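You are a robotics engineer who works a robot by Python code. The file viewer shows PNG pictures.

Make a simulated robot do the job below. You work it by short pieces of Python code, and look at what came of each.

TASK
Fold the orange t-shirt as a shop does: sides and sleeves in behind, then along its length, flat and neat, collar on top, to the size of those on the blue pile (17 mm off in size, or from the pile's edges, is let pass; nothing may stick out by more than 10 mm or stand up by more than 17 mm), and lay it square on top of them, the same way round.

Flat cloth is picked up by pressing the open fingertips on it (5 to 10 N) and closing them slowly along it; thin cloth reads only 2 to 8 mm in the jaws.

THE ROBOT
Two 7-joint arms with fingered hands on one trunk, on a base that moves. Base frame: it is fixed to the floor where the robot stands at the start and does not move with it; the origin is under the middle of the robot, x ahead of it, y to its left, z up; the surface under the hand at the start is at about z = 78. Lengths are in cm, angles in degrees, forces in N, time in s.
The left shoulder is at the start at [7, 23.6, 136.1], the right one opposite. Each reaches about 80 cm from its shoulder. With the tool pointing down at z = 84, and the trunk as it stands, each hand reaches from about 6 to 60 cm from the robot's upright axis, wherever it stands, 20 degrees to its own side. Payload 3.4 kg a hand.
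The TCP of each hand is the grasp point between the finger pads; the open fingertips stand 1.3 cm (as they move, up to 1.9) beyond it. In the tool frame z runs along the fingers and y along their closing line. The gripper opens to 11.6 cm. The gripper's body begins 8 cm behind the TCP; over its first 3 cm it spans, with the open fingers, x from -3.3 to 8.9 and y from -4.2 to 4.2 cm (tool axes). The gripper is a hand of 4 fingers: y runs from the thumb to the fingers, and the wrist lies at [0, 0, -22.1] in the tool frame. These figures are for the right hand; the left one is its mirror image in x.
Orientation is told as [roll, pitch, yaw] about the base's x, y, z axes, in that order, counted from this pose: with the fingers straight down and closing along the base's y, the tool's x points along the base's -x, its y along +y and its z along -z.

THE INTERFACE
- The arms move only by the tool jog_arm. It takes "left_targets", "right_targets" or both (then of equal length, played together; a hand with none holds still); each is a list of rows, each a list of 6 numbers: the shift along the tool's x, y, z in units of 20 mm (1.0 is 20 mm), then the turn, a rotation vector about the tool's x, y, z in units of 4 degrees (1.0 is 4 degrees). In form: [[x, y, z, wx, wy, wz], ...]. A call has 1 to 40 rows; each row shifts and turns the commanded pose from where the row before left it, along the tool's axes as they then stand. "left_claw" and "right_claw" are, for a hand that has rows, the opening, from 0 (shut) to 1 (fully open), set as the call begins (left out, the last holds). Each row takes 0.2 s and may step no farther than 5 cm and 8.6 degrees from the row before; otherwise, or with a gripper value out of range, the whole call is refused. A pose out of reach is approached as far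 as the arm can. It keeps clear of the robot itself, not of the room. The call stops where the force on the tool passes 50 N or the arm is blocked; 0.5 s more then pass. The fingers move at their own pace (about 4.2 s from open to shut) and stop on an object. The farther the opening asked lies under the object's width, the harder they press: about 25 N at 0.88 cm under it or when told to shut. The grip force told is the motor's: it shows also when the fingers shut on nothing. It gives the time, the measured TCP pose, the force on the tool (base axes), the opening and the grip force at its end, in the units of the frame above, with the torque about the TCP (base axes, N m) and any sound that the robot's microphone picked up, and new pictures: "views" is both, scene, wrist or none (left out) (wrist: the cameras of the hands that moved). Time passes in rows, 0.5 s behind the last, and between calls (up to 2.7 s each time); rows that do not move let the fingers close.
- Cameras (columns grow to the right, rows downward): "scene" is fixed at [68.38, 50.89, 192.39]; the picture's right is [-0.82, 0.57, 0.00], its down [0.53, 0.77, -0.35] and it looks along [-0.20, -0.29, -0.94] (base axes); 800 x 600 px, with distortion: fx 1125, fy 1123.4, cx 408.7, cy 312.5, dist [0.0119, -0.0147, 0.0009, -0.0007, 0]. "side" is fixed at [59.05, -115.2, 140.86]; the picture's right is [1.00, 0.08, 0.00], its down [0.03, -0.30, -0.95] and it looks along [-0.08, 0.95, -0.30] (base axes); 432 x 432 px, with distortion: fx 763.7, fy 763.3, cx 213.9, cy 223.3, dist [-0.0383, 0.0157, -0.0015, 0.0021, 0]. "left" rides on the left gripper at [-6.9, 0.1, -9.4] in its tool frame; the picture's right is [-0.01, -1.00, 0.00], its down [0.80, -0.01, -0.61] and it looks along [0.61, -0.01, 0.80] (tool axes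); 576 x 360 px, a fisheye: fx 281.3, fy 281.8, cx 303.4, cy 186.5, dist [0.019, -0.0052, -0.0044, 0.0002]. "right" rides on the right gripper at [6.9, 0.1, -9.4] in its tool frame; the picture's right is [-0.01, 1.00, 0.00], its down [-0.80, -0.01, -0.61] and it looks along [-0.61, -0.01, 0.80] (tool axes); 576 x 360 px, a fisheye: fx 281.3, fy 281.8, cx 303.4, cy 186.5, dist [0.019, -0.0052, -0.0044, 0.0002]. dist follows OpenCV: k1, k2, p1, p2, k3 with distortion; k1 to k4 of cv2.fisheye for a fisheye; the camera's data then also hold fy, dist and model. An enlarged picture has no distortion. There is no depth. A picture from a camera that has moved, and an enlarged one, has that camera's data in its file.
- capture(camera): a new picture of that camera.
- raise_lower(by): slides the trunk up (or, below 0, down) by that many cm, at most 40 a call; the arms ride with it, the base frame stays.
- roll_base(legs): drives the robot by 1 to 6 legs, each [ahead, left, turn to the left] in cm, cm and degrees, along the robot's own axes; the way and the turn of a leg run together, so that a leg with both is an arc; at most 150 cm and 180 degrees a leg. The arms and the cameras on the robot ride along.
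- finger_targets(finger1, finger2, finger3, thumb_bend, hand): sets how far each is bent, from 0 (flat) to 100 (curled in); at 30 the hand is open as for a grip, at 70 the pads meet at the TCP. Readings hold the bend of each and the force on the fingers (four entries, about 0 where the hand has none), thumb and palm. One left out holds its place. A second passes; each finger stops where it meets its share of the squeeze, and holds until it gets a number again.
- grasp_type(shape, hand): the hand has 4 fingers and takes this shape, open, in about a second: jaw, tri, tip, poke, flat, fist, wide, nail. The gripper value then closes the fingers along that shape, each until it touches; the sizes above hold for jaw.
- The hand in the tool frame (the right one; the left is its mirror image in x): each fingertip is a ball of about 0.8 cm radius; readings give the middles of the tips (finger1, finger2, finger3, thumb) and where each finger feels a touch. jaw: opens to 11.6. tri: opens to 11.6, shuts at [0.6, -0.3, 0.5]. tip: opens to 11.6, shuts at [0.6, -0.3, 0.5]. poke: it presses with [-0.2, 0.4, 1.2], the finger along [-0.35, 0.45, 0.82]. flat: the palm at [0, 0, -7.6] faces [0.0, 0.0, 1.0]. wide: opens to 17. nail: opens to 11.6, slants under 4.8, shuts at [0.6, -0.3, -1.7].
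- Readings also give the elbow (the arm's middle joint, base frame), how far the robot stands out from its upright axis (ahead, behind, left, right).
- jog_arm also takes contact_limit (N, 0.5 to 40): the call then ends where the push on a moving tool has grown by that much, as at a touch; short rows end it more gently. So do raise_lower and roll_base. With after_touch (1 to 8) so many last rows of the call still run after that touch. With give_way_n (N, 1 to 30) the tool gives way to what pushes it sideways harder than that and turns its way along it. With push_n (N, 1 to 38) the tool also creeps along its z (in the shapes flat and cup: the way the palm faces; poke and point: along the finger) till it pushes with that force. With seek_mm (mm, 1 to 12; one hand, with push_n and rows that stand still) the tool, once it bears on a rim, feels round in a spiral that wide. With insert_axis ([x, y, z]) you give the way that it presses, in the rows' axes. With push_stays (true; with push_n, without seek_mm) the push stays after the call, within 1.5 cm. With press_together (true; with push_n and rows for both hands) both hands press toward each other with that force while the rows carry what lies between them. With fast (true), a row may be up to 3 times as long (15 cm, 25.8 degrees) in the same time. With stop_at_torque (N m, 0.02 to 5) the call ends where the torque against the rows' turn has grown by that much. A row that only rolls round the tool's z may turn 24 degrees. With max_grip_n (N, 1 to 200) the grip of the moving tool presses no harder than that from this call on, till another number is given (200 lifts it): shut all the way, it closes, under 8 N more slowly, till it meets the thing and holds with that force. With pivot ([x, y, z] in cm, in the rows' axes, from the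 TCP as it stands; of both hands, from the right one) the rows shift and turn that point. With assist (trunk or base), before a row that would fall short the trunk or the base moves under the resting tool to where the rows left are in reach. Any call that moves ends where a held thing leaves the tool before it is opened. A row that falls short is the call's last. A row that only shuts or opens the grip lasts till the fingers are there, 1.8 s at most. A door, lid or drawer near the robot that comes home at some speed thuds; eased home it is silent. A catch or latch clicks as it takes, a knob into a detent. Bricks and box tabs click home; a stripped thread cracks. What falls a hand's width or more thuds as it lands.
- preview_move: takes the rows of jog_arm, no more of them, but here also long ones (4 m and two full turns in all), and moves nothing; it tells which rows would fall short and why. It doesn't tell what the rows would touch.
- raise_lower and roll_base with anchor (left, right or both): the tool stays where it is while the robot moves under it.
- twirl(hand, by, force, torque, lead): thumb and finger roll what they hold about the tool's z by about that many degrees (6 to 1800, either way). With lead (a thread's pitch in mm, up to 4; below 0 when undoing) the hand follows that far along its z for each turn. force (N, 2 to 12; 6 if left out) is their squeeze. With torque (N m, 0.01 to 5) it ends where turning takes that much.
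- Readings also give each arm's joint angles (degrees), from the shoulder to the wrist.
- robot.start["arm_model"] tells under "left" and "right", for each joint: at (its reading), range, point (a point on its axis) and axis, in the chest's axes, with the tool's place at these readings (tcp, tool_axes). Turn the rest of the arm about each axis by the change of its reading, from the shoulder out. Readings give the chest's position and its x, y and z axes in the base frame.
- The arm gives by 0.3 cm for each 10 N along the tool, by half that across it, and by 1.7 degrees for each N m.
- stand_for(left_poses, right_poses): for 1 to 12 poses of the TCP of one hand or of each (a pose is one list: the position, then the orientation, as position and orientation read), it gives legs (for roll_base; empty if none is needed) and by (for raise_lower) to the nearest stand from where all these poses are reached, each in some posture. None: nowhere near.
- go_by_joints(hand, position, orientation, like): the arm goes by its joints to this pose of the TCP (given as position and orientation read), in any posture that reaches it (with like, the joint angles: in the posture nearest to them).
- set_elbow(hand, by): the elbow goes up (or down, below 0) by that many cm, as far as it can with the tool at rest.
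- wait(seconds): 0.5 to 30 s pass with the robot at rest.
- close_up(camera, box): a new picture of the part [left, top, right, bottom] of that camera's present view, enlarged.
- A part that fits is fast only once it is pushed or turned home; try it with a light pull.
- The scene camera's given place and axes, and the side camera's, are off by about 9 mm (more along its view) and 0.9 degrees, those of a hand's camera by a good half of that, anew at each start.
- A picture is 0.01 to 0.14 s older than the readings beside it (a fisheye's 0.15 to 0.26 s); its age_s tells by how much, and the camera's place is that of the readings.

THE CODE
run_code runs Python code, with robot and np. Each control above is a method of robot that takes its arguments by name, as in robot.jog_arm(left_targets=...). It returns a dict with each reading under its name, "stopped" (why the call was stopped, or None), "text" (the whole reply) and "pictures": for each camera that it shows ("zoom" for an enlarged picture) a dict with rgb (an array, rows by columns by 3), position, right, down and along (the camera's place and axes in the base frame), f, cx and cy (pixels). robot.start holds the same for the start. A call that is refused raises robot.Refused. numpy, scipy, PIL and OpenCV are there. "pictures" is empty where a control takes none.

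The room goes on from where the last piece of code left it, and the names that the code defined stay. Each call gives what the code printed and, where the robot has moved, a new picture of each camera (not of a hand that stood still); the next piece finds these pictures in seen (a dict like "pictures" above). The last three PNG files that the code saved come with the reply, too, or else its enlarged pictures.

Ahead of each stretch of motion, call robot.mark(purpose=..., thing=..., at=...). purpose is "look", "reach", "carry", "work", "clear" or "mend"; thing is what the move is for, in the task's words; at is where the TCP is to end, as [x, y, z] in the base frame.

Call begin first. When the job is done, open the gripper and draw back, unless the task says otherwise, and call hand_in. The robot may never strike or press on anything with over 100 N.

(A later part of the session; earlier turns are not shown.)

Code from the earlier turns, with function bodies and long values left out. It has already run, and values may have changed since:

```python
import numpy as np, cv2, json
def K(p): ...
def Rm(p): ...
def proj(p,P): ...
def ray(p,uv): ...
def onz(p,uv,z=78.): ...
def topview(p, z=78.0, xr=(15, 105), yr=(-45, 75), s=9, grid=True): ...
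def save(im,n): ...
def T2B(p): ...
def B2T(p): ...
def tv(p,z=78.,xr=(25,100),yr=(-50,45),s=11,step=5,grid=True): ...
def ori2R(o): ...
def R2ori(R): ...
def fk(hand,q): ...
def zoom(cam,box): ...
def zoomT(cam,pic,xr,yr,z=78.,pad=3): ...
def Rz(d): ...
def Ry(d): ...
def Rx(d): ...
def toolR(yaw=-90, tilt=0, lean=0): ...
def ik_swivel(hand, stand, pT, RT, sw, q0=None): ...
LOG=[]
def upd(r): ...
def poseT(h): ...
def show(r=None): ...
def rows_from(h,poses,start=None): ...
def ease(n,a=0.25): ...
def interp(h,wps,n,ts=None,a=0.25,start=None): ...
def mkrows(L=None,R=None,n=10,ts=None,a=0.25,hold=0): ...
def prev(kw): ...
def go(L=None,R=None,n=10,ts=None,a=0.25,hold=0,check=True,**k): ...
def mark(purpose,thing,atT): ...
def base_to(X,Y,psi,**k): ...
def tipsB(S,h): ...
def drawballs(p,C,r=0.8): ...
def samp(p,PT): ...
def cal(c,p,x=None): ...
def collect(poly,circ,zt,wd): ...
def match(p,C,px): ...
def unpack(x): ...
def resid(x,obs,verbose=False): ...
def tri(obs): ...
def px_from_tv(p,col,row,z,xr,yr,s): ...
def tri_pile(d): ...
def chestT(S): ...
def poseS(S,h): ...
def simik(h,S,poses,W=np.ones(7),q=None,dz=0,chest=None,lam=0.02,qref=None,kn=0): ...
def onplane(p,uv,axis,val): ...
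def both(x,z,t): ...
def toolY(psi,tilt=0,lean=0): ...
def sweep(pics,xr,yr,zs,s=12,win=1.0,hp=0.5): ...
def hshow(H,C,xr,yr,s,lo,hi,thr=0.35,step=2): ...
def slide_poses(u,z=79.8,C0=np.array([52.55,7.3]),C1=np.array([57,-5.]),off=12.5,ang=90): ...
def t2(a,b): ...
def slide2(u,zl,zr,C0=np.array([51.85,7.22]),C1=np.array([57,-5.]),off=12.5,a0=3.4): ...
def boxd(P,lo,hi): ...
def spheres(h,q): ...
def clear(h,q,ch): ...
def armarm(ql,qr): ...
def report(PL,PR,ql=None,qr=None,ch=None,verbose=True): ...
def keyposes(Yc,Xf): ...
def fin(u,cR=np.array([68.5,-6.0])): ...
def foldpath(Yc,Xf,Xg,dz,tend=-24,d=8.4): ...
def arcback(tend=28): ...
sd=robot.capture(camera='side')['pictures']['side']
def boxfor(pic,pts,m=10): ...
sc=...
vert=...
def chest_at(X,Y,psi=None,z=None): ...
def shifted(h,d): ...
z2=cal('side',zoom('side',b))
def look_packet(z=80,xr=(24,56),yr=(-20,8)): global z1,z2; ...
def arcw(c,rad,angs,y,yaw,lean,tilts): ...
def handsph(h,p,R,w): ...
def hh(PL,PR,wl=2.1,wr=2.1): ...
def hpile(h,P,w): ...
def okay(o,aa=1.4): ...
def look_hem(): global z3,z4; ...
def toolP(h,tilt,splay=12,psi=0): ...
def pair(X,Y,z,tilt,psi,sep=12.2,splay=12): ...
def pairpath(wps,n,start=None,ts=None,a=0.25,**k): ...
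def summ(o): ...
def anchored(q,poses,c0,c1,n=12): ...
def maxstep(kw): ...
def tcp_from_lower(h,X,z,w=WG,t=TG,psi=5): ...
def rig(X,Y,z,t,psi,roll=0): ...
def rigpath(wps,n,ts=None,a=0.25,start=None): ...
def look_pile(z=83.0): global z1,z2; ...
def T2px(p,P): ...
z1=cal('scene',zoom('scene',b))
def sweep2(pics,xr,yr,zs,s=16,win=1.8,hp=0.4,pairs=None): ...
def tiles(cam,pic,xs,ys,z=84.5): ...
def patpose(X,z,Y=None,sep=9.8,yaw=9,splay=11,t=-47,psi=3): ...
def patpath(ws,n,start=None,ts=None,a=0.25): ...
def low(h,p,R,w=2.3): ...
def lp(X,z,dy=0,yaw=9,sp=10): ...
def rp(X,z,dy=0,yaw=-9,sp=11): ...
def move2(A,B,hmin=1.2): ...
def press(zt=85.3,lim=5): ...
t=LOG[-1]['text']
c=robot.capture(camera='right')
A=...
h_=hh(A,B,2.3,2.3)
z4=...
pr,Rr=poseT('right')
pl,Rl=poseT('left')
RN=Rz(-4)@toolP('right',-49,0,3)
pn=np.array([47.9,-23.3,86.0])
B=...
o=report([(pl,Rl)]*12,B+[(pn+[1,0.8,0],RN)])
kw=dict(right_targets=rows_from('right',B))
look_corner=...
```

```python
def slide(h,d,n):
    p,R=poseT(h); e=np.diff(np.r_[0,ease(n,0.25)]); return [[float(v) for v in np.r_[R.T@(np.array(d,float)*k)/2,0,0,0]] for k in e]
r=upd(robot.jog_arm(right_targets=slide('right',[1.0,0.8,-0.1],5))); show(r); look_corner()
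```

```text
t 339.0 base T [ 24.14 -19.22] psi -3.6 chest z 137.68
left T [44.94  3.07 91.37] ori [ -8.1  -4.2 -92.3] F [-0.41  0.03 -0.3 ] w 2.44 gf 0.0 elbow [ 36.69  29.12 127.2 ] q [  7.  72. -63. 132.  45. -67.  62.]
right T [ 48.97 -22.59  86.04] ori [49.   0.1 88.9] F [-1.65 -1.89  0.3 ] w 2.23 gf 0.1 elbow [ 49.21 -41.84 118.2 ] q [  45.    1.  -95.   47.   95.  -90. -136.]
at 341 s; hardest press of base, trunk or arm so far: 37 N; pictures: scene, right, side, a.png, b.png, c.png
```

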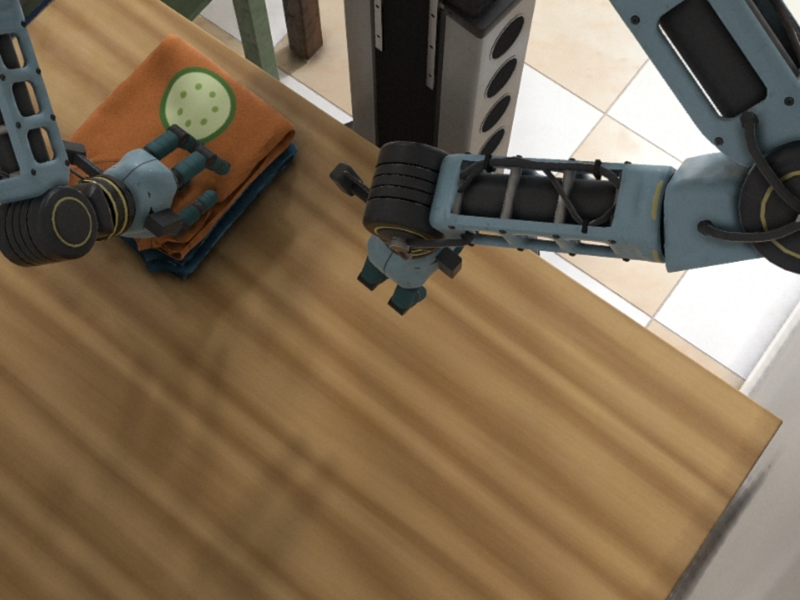

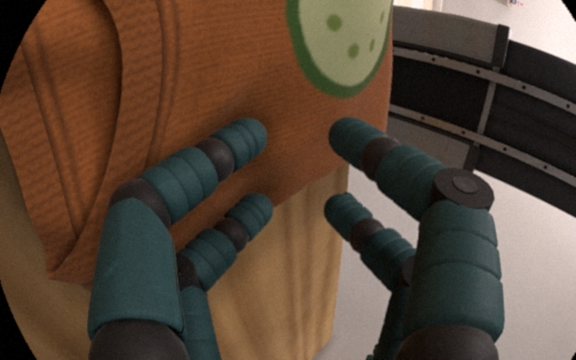

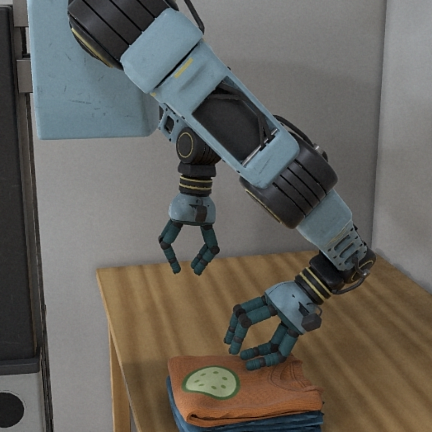

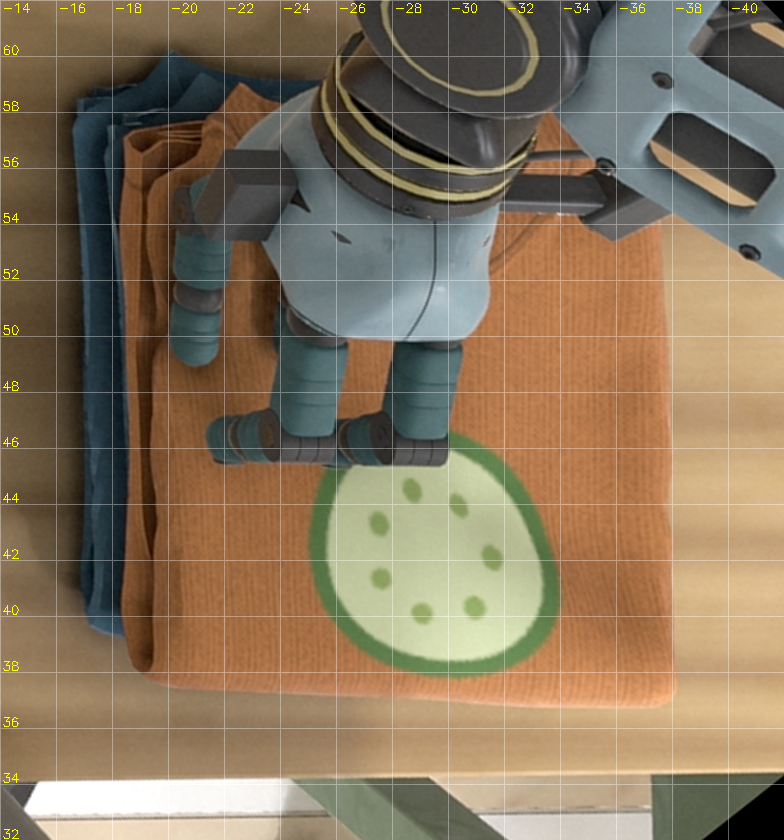

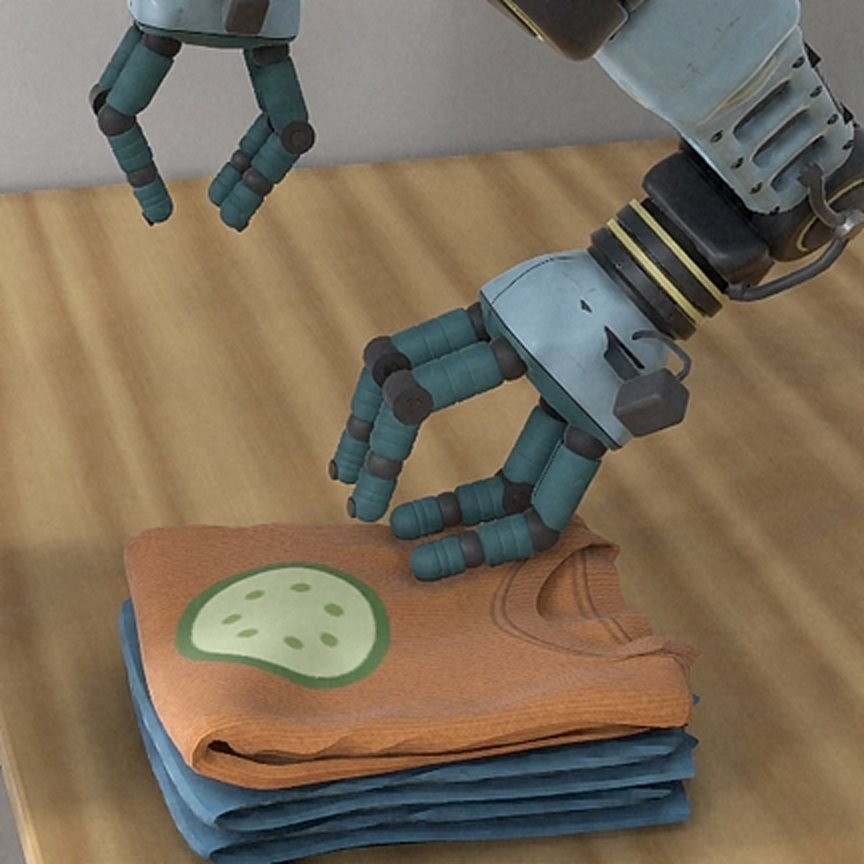

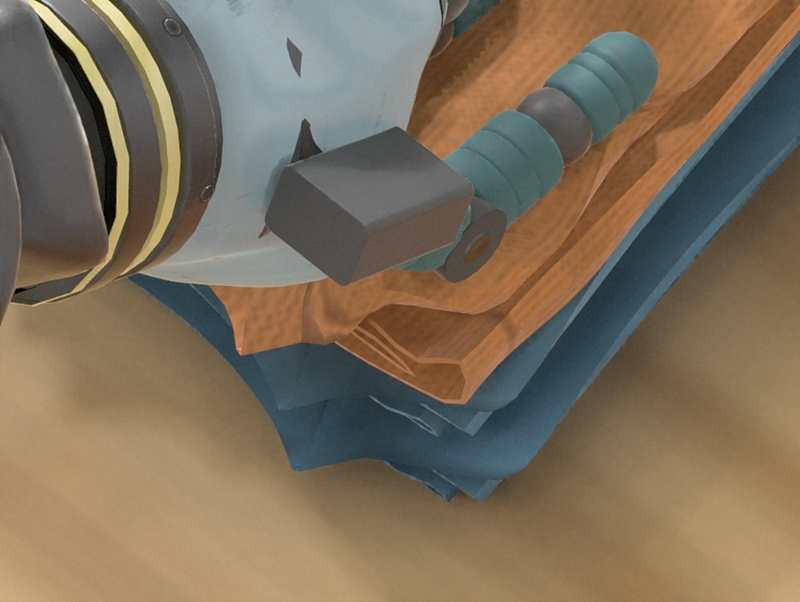

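```python
def corner_report(hem,sh,tip,zh=82.5,zs=83.7,zt=83.9):
    Hc=onplane(z4,hem,2,zh)[0,:2]; Sc=onplane(z4,sh,2,zs)[0,:2]; Tc=onplane(z4,tip,2,zt)[0,:2]
    d=(Tc-Sc)/np.linalg.norm(Tc-Sc); n=np.array([-d[1],d[0]]); print('hem',Hc,'shoulder',Sc,'tip',Tc,'beyond shoulder line %.2f'%((Hc-Sc)@n),'to corner %.2f'%np.linalg.norm(Hc-Sc))
corner_report((466,401),(487,311),(240,354))
r=upd(robot.jog_arm(right_targets=slide('right',[0.45,0.85,-0.2],5))); show(r); look_corner()
```

```text
hem [ 56.71 -19.05] shoulder [ 55.27 -19.51] tip [ 58.99 -22.61] beyond shoulder line 1.27 to corner 1.51
t 342.5 base T [ 24.14 -19.22] psi -3.6 chest z 137.68
left T [44.94  3.07 91.37] ori [ -8.1  -4.2 -92.3] F [-0.73  0.34 -0.2 ] w 2.44 gf 0.2 elbow [ 36.69  29.12 127.2 ] q [  7.  72. -63. 132.  45. -67.  62.]
right T [ 49.42 -21.72  85.88] ori [48.9  0.1 88.9] F [-0.3  -1.59  1.1 ] w 2.26 gf 0.0 elbow [ 49.16 -40.36 118.3 ] q [  45.   -2.  -94.   42.   95.  -91. -137.]
at 342 s; hardest press of base, trunk or arm so far: 37 N; pictures: scene, right, side, a.png, b.png, c.png
```

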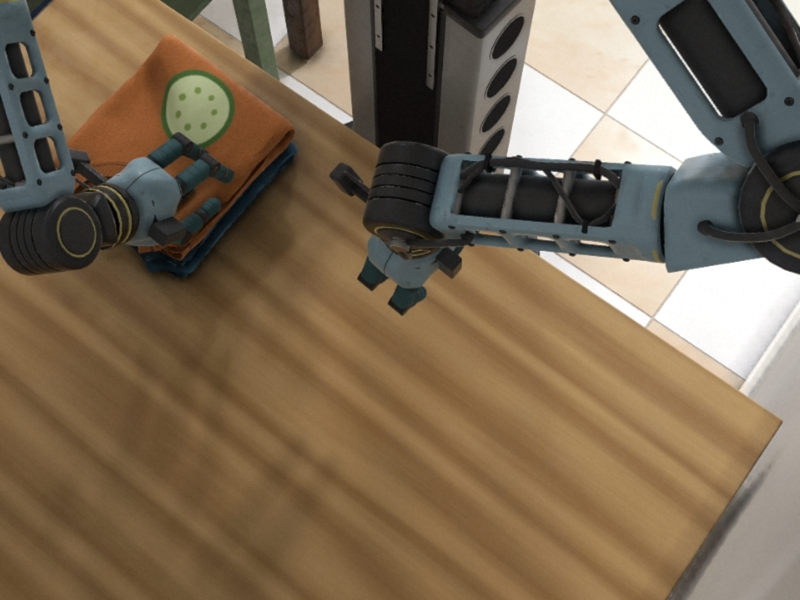

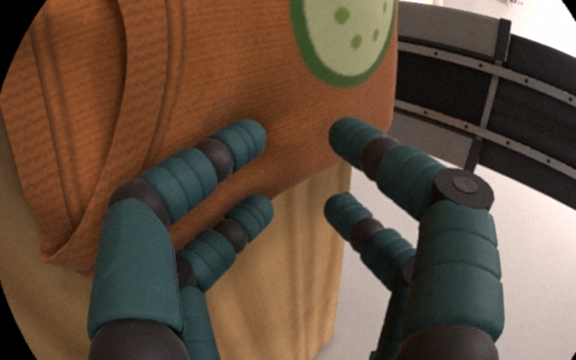

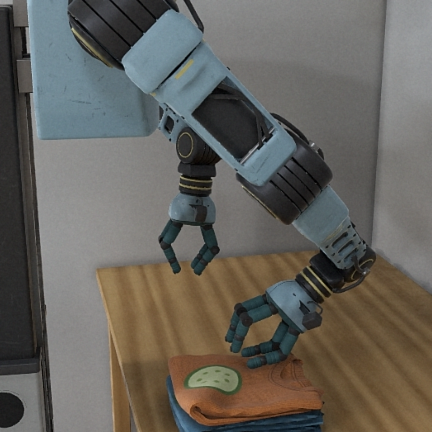

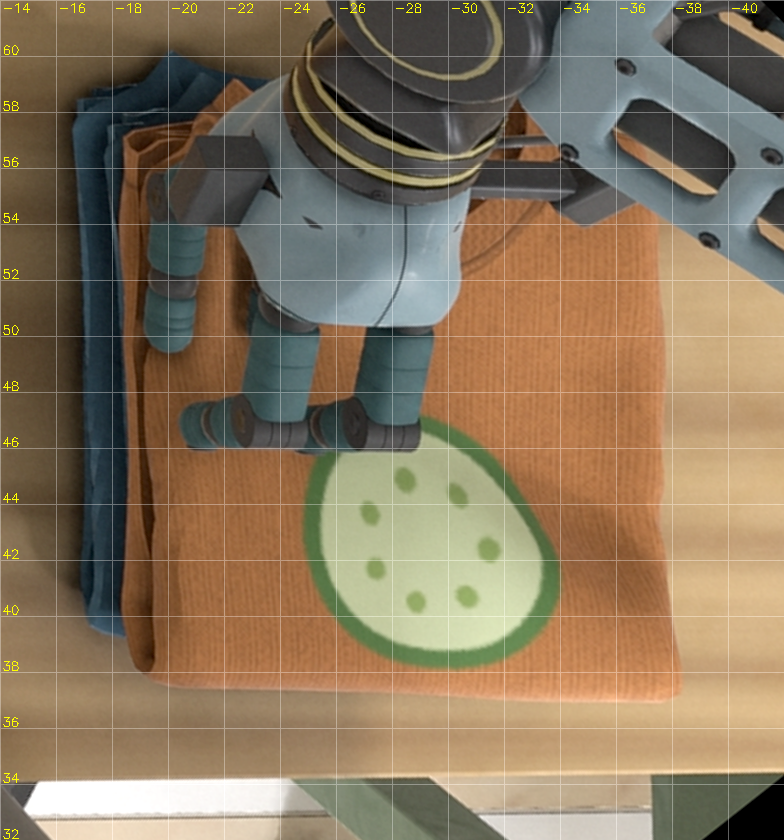

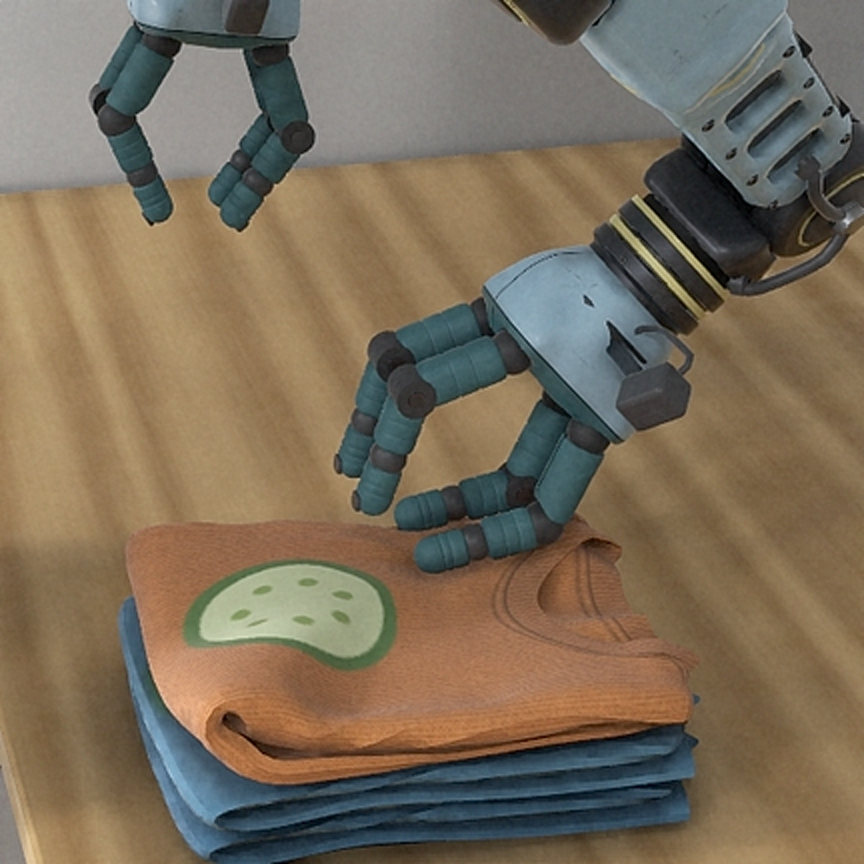

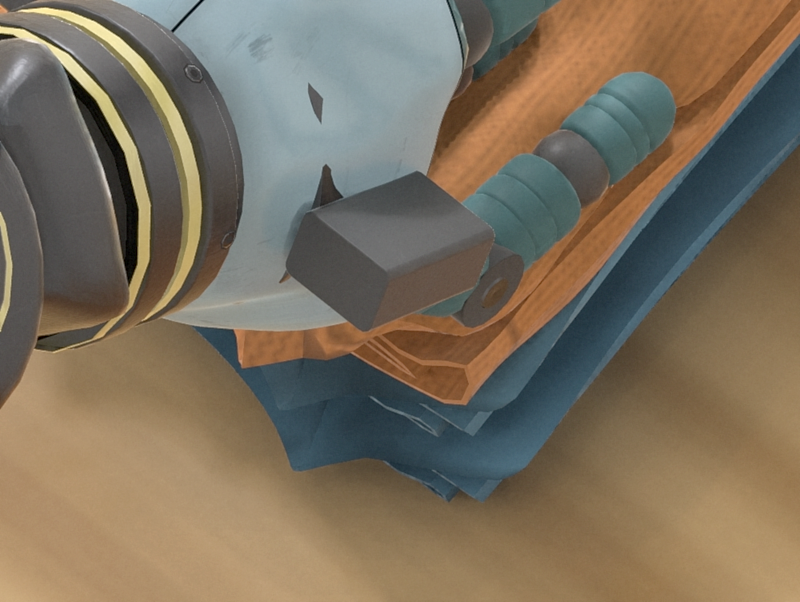

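```python
pr,Rr=poseT('right'); pl,Rl=poseT('left')
B=[(pr+[0,0,-0.15],Rr),(pr+[0,0,-0.3],Rr),(pr+[0,0,-0.3],Rr),(pr+[0,0,0.2],Rr),(pr+[0,0,1.0],Rr)]
B+=interp('right',[(pr+[-0.5,-1.0,3.2],Rr),([43.5,-31,91],Rz(-6)@toolP('right',-46,4,3))],9,start=B[-1],ts=[1,3],a=0.2)
o=report([(pl,Rl)]*len(B),B); kw=dict(right_targets=rows_from('right',B))
if okay(o) and prev(kw):
    mark('work','orange t-shirt',B[-1][0])
    r=upd(robot.jog_arm(**kw)); show(r); look_corner()
```

```text
left end [  7.  72. -63. 132.  46. -67.  62.] elbow [ 36.57  29.09 127.17] err 0.0 lim j4 12 {'torso': 12.8, 'col': 19.5, 'wall': 5.9, 'table': 20.0, 'pile': 23.1}
right end [  45.   34.  -94.   92.   93.  -84. -122.] elbow [ 46.16 -56.95 120.51] err 0.0 lim j2 19 {'torso': 4.0, 'col': 16.2, 'wall': 58.0, 'table': 10.6, 'pile': 6.9}
arm-arm 16.4
preview: every row is in reach
t 345.7 base T [ 24.14 -19.22] psi -3.6 chest z 137.6
left T [44.95  3.04 91.37] ori [ -8.1  -4.2 -92.3] F [-0.45  0.25  0.1 ] w 2.44 gf 0.0 elbow [ 36.69  29.12 127.2 ] q [  7.  72. -63. 132.  45. -67.  62.]
right T [ 43.51 -30.99  90.91] ori [45.9 -3.  84.1] F [-0.15 -0.79 -1.  ] w 2.26 gf 0.0 elbow [ 46.21 -57.16 120.6 ] q [  46.   34.  -94.   93.   93.  -83. -122.]
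at 346 s; hardest press of base, trunk or arm so far: 37 N; pictures: scene, right, side, a.png, b.png, c.png
```

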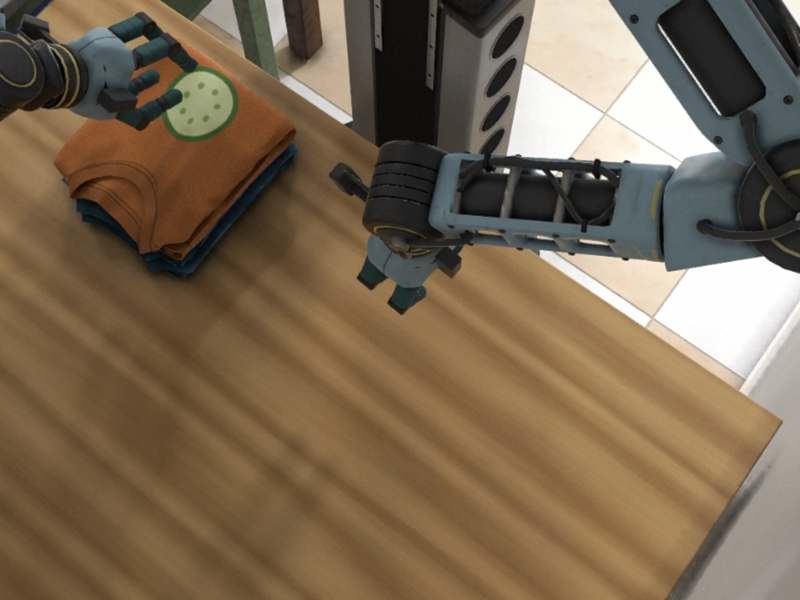

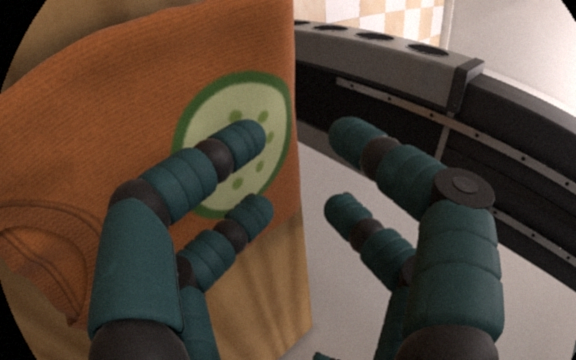

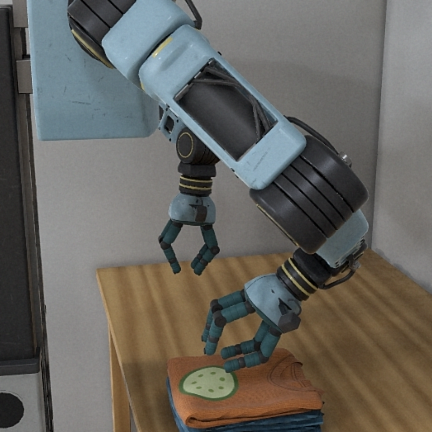

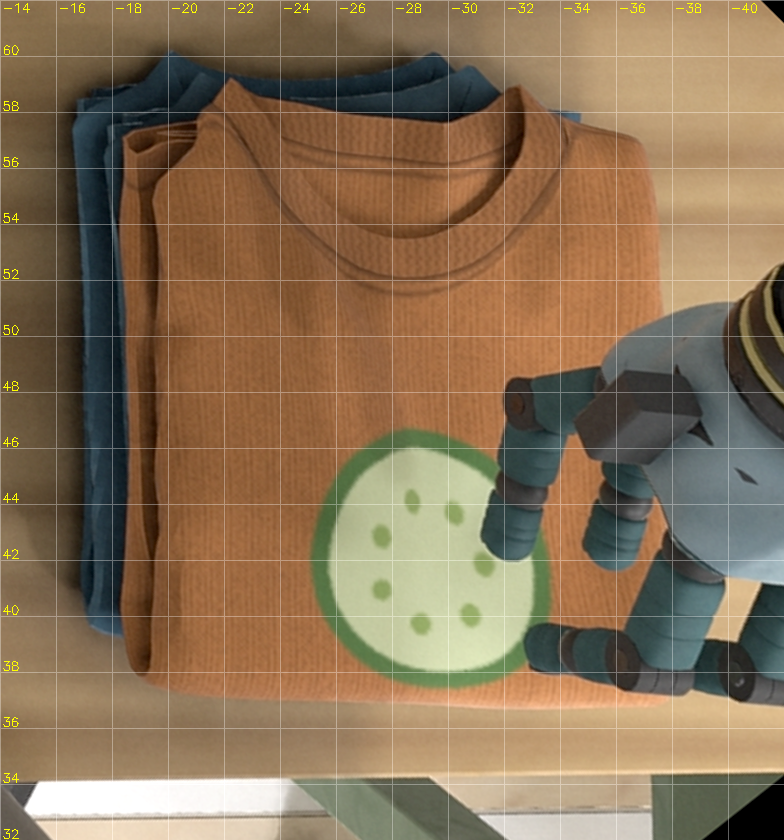

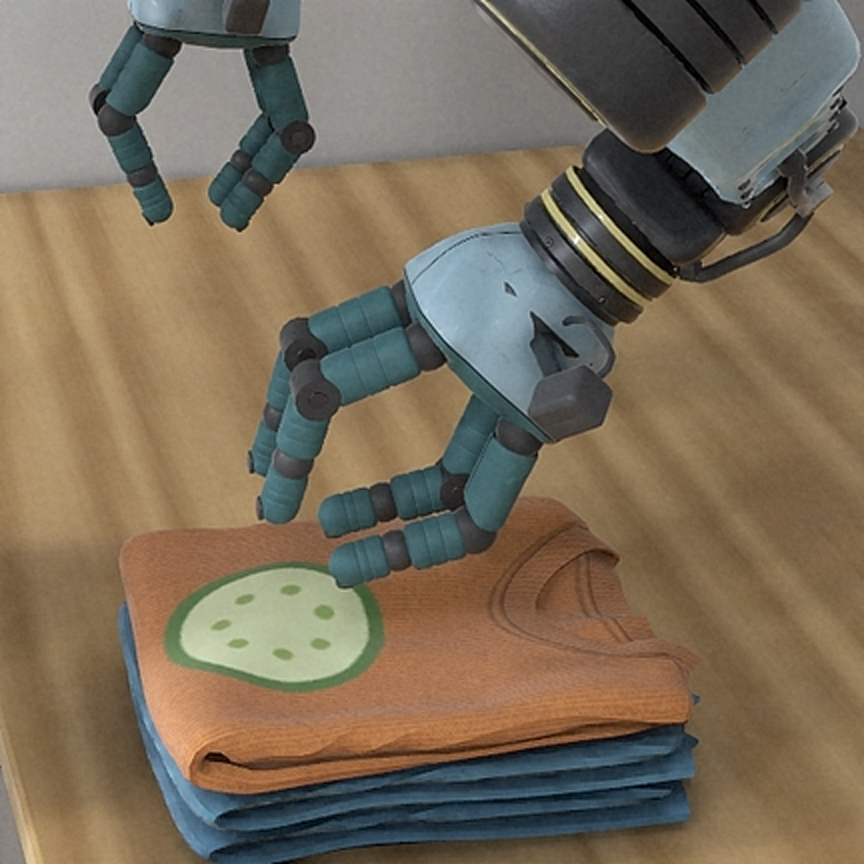

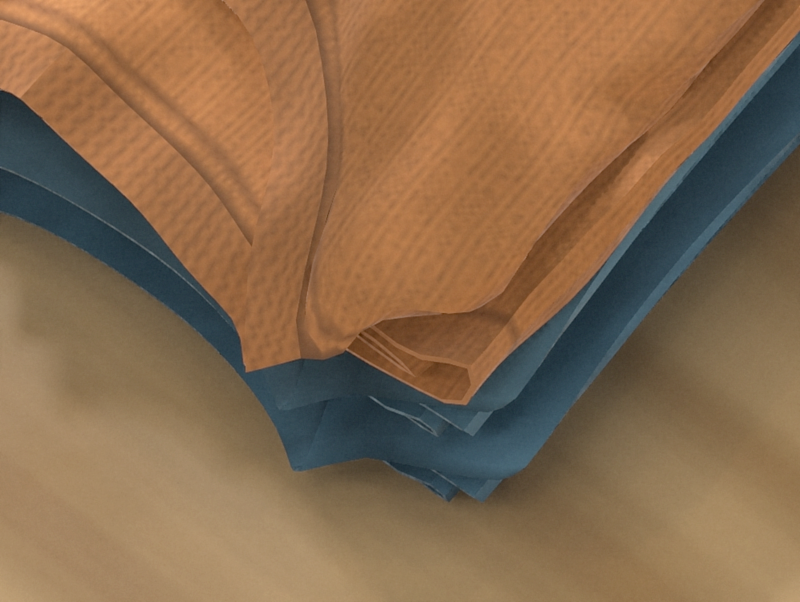

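```python
look_pile(84.0)
print(poseT('right'), poseT('left'))
```

```text
(array([ 43.51, -30.99,  90.91]), array([[-0.1 , -0.7 , -0.71],
       [-0.99,  0.03,  0.11],
       [-0.05,  0.72, -0.69]])) (array([44.95,  3.04, 91.37]), array([[ 0.04,  0.99, -0.14],
       [ 1.  , -0.05, -0.07],
       [-0.07, -0.14, -0.99]]))
at 346 s; hardest press of base, trunk or arm so far: 37 N; pictures: a.png, b.png
```

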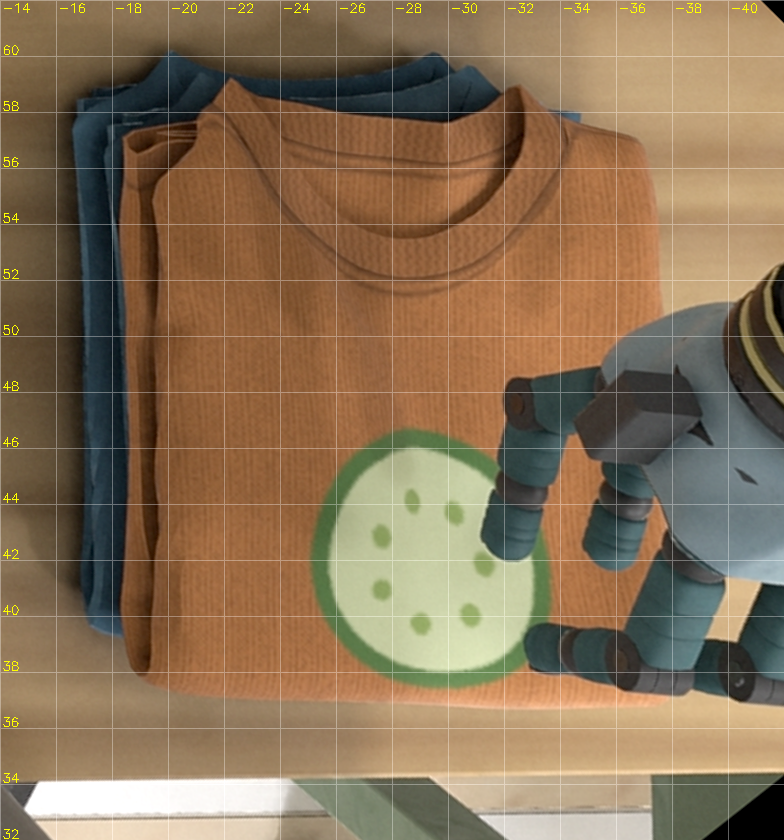

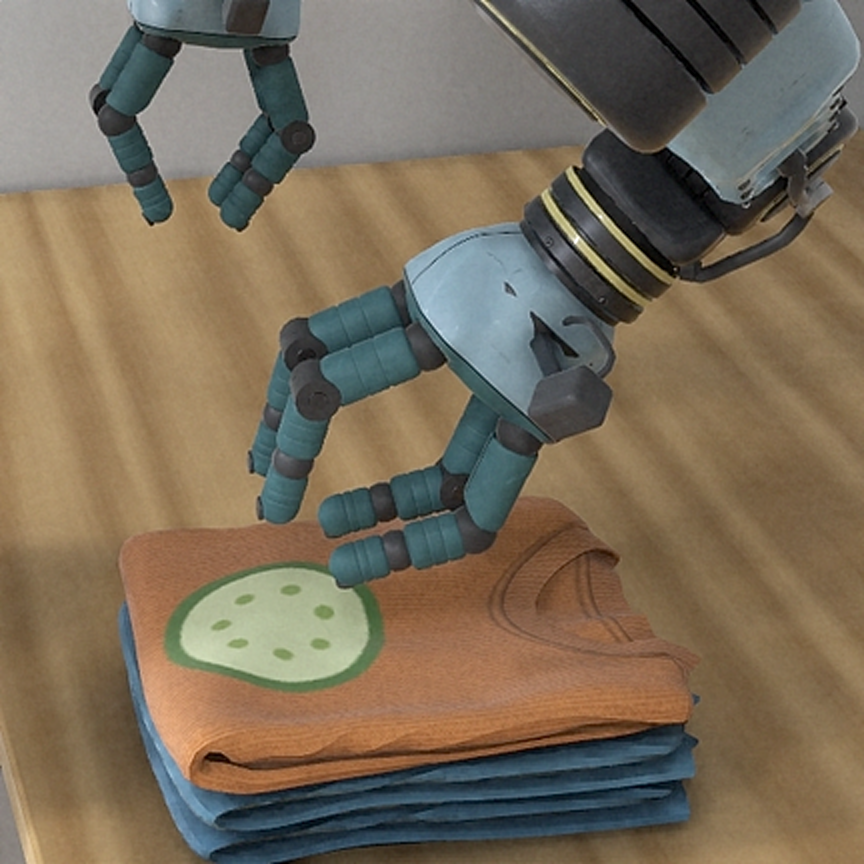

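```python
xr=(34,61);yr=(-40,-16)
H,C=sweep2([z1,z2],xr,yr,np.arange(82,87,0.1),s=16)
save(hshow(H,C,xr,yr,16,81.55,86,thr=0.3),'h.png')
b=boxfor(cal('side',sd),[(34,-30,80),(34,-39,80),(46,-30,87),(46,-39,87)],2); z5=cal('side',zoom('side',b)); save(cv2.resize(np.uint8(np.clip((z5['rgb']/255.)**0.85*290,0,255)),None,fx=2,fy=2,interpolation=cv2.INTER_CUBIC),'d.png')
```

```text
at 346 s; hardest press of base, trunk or arm so far: 37 N; pictures: h.png, d.png
```

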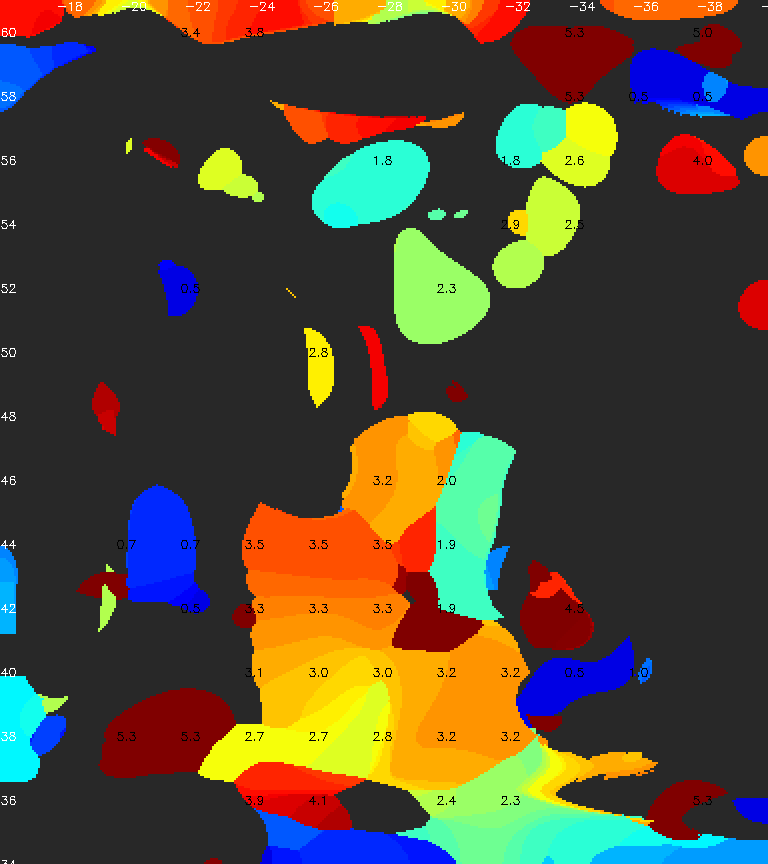

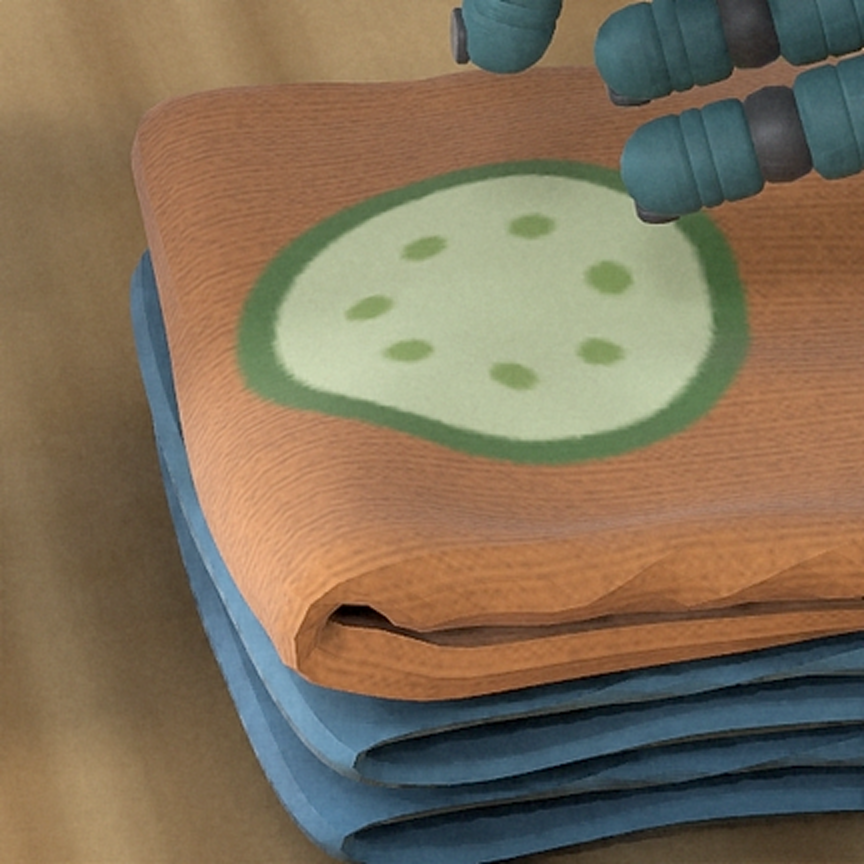

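```python
def seeds(p):
    g=p['rgb'].astype(float); g=cv2.GaussianBlur(g,(0,0),1.2)
    m=((g[...,1]>g[...,0]*1.05)&(g[...,2]<g[...,1]*0.72)).astype(np.uint8)
    n,lab,st,c=cv2.connectedComponentsWithStats(m)
    return [(tuple(np.round(c[i],1)),st[i,4]) for i in range(1,n) if 15<st[i,4]<900]
s1=seeds(z1); s5=seeds(z5); print(s1); print(s5)
for u,a in s5:
    best=sorted([(sum(tri([(z1,v),(z5,u)])[1]),abs(tri([(z1,v),(z5,u)])[0][2]-84.5),tuple(np.round(tri([(z1,v),(z5,u)])[0],2))) for v,_ in s1 if abs(tri([(z1,v),(z5,u)])[0][2]-84.5)<1.5])
    print(u,best[:2])
save(z1['rgb'],'a.png')
```

```text
[((np.float64(340.7), np.float64(146.2)), np.int32(435)), ((np.float64(381.8), np.float64(156.7)), np.int32(154)), ((np.float64(407.4), np.float64(168.8)), np.int32(149)), ((np.float64(355.9), np.float64(172.7)), np.int32(178)), ((np.float64(411.4), np.float64(194.9)), np.int32(152)), ((np.float64(348.7), np.float64(202.8)), np.int32(162)), ((np.float64(390.5), np.float64(216.6)), np.int32(178)), ((np.float64(362.9), np.float64(220.9)), np.int32(139))]
[((np.float64(265.5), np.float64(112.8)), np.int32(246)), ((np.float64(211.6), np.float64(123.7)), np.int32(202)), ((np.float64(304.2), np.float64(138.6)), np.int32(353)), ((np.float64(184.4), np.float64(153.7)), np.int32(201)), ((np.float64(299.7), np.float64(175.5)), np.int32(248)), ((np.float64(204.4), np.float64(175.0)), np.int32(206)), ((np.float64(256.5), np.float64(187.5)), np.int32(256))]
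(np.float64(265.5), np.float64(112.8)) [(0.28, np.float64(0.5614371183914244), (np.float64(43.37), np.float64(-27.09), np.float64(85.06))), (1.2, np.float64(0.773643393913801), (np.float64(43.93), np.float64(-27.91), np.float64(85.27)))]
(np.float64(211.6), np.float64(123.7)) [(0.28, np.float64(0.41014103748253206), (np.float64(41.43), np.float64(-27.17), np.float64(84.91))), (1.0, np.float64(1.1349030609112987), (np.float64(40.85), np.float64(-28.23), np.float64(85.63)))]
(np.float64(304.2), np.float64(138.6)) [(0.2, np.float64(0.7621932471547979), (np.float64(44.22), np.float64(-29.55), np.float64(85.26))), (0.28, np.float64(0.129086568829905), (np.float64(44.45), np.float64(-28.41), np.float64(84.63)))]
(np.float64(184.4), np.float64(153.7)) [(0.3, np.float64(0.20580127022888917), (np.float64(40.15), np.float64(-28.66), np.float64(84.71))), (0.44, np.float64(0.5342600405831206), (np.float64(40.72), np.float64(-27.59), np.float64(83.97)))]
(np.float64(299.7), np.float64(175.5)) [(0.28, np.float64(0.29478362049425755), (np.float64(43.9), np.float64(-30.13), np.float64(84.21))), (0.36, np.float64(0.9465461453829249), (np.float64(44.12), np.float64(-28.98), np.float64(83.55)))]
(np.float64(204.4), np.float64(175.0)) [(0.3, np.float64(0.29060301638929786), (np.float64(40.5), np.float64(-30.38), np.float64(84.79))), (0.4, np.float64(1.0910149300275833), (np.float64(40.94), np.float64(-27.96), np.float64(83.41)))]
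(np.float64(256.5), np.float64(187.5)) [(0.3, np.float64(0.031914913770535236), (np.float64(42.17), np.float64(-31.04), np.float64(84.47))), (0.46, np.float64(0.8579654472203799), (np.float64(41.77), np.float64(-32.51), np.float64(85.36)))]
at 346 s; hardest press of base, trunk or arm so far: 37 N; pictures: a.png
```

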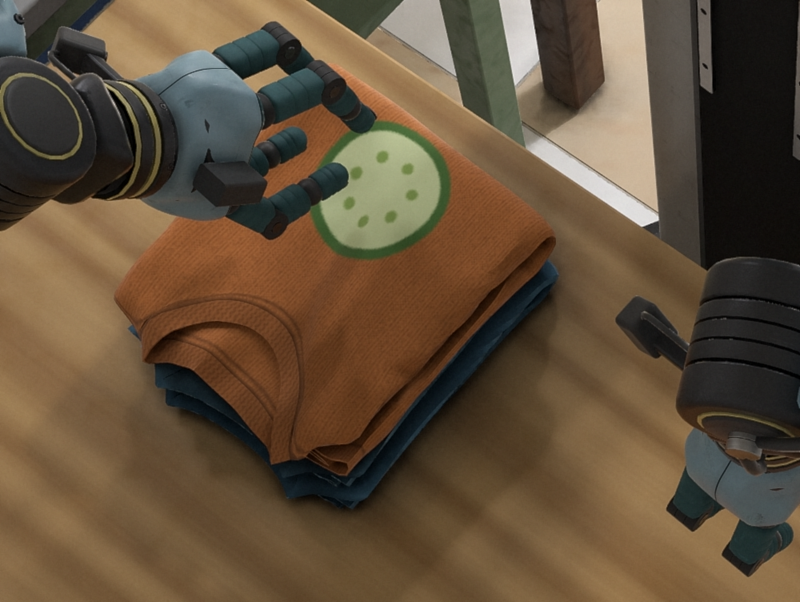

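```python
A=rp(37.2,88.0,dy=-0.6)
Bp=rp(40.3,88.0,dy=7.2,yaw=-6,sp=6)
Cp=rp(46.5,87.8,dy=10.6,yaw=-6,sp=4)
PL0=poseT('left')
for nm,W in (('A',A),('B',Bp),('C',Cp)):
    PR=interp('right',[W],8)+[(W[0]-np.array([0,0,2.6]),W[1])]
    o=report([PL0]*len(PR),PR); print(nm,okay(o),low('right',W[0]-np.array([0,0,2.3]),W[1]))
```

```text
left end [  7.  72. -63. 132.  46. -67.  62.] elbow [ 36.57  29.05 127.17] err 0.0 lim j4 12 {'torso': 12.8, 'col': 19.5, 'wall': 6.0, 'table': 20.0, 'pile': 23.1}
right end [  35.   43.  -95.   91.   94.  -71. -132.] elbow [ 41.24 -60.31 119.4 ] err 0.0 lim j6 32 {'torso': 10.2, 'col': 19.3, 'wall': 68.6, 'table': 10.3, 'pile': 6.6}
arm-arm 22.4
A True [((np.float64(37.6), np.float64(-36.2)), 82.87), ((np.float64(40.2), np.float64(-36.9)), 83.02), ((np.float64(42.8), np.float64(-37.6)), 83.02), ((np.float64(38.6), np.float64(-32.6)), 83.34), ((np.float64(41.1), np.float64(-33.3)), 83.5), ((np.float64(43.7), np.float64(-34.0)), 83.5)]
left end [  7.  72. -63. 132.  46. -67.  62.] elbow [ 36.57  29.05 127.17] err 0.0 lim j4 12 {'torso': 12.8, 'col': 19.5, 'wall': 6.0, 'table': 20.0, 'pile': 23.1}
right end [  39.   23.  -96.   78.   93.  -78. -125.] elbow [ 45.46 -52.23 116.93] err 0.0 lim j6 32 {'torso': 8.4, 'col': 18.1, 'wall': 64.3, 'table': 10.4, 'pile': 6.7}
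arm-arm 18.3
B True [((np.float64(41.0), np.float64(-28.4)), 82.97), ((np.float64(43.6), np.float64(-28.7)), 83.14), ((np.float64(46.2), np.float64(-29.1)), 83.16), ((np.float64(41.5), np.float64(-24.6)), 83.23), ((np.float64(44.1), np.float64(-25.0)), 83.4), ((np.float64(46.7), np.float64(-25.3)), 83.43)]
left end [  7.  72. -63. 132.  46. -67.  62.] elbow [ 36.57  29.05 127.17] err 0.0 lim j4 12 {'torso': 12.8, 'col': 19.5, 'wall': 6.0, 'table': 20.0, 'pile': 23.1}
right end [  42.    8.  -94.   56.   96.  -85. -132.] elbow [ 48.03 -45.19 117.16] err 0.0 lim j6 29 {'torso': 6.0, 'col': 17.1, 'wall': 60.2, 'table': 10.2, 'pile': 6.5}
arm-arm 16.6
C True [((np.float64(47.2), np.float64(-24.7)), 82.81), ((np.float64(47.6), np.float64(-21.0)), 82.99), ((np.float64(49.8), np.float64(-25.0)), 82.99), ((np.float64(52.5), np.float64(-25.3)), 83.02), ((np.float64(50.2), np.float64(-21.3)), 83.16), ((np.float64(52.9), np.float64(-21.5)), 83.19)]
at 346 s; hardest press of base, trunk or arm so far: 37 N; pictures: none, as the robot has not moved
```

```python
def pat(W,n,lim=5,depth=6,up=(1.5,1.4)):
    mark('work','orange t-shirt (pat it flat)',W[0]-np.array([0,0,2.3]))
    kw=dict(right_targets=rows_from('right',interp('right',[W],n)))
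    assert max(s[0] for s in maxstep(kw))<5 and max(s[1] for s in maxstep(kw))<8.5
    r=upd(robot.jog_arm(**kw)); assert not r['stopped'],r['stopped']
    r=upd(robot.jog_arm(right_targets=vert('right',[-0.4]*depth+[0]+list(up)),contact_limit=lim,after_touch=2))
    print(r['text'][:420]); print(poseT('right')[0])
pat(rp(37.2,87.8,dy=-0.4,sp=9),6)
pat(rp(40.3,88.0,dy=7.2,yaw=-6,sp=5),5)
show()
look_pile(84)
```

```text
time_s: 350.6
left_position: [41.9, 16.54, 91.38]
left_orientation: [-8.1, -4.2, -74.6]
left_force: [-0.8, 0.0, 0.2]
left_torque: [0.0, -0.13, -0.01]
left_gripper_width: 2.44
left_gripper_force: 0.1
left_shape: jaw
left_bend: [62.0, 62.0, 62.0, 61.0]
left_finger forces: [0.0, 0.0, 0.0, 0.1, 0.0, 0.0]
left_fingertips: [[-1.91, 1.98, 0.42], [1.88, 2.01, 0.49], [1.9, -2.0, 0.44], [-1.9, -2.01, 0.36]]
left_joint angles: 
[ 37.11 -34.2   88.28]
time_s: 355.2
left_position: [41.9, 16.58, 91.37]
left_orientation: [-8.1, -4.2, -74.6]
left_force: [-0.2, -0.3, -0.3]
left_torque: [0.05, -0.02, -0.02]
left_gripper_width: 2.44
left_gripper_force: 0.0
left_shape: jaw
left_bend: [62.0, 62.0, 62.0, 61.0]
left_finger forces: [0.0, 0.1, 0.0, 0.0, 0.0, 0.0]
left_fingertips: [[-1.91, 1.98, 0.42], [1.88, 2.01, 0.49], [1.9, -2.0, 0.44], [-1.9, -2.01, 0.36]]
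left_joint angle
[ 40.29 -26.46  88.53]
t 355.2 base T [ 24.14 -19.22] psi -3.6 chest z 137.6
left T [44.96  3.06 91.37] ori [ -8.1  -4.2 -92.3] F [-0.28 -0.22 -0.3 ] w 2.44 gf 0.0 elbow [ 36.69  29.12 127.2 ] q [  7.  72. -63. 132.  45. -67.  62.]
right T [ 40.29 -26.46  88.53] ori [49.3 -3.2 83.2] F [-0.6  -0.23 -1.5 ] w 2.15 gf 0.1 elbow [ 46.07 -53.65 118.  ] q [  41.   26.  -96.   87.   93.  -80. -120.]
at 355 s; hardest press of base, trunk or arm so far: 37 N; pictures: scene, right, side, a.png, b.png
```

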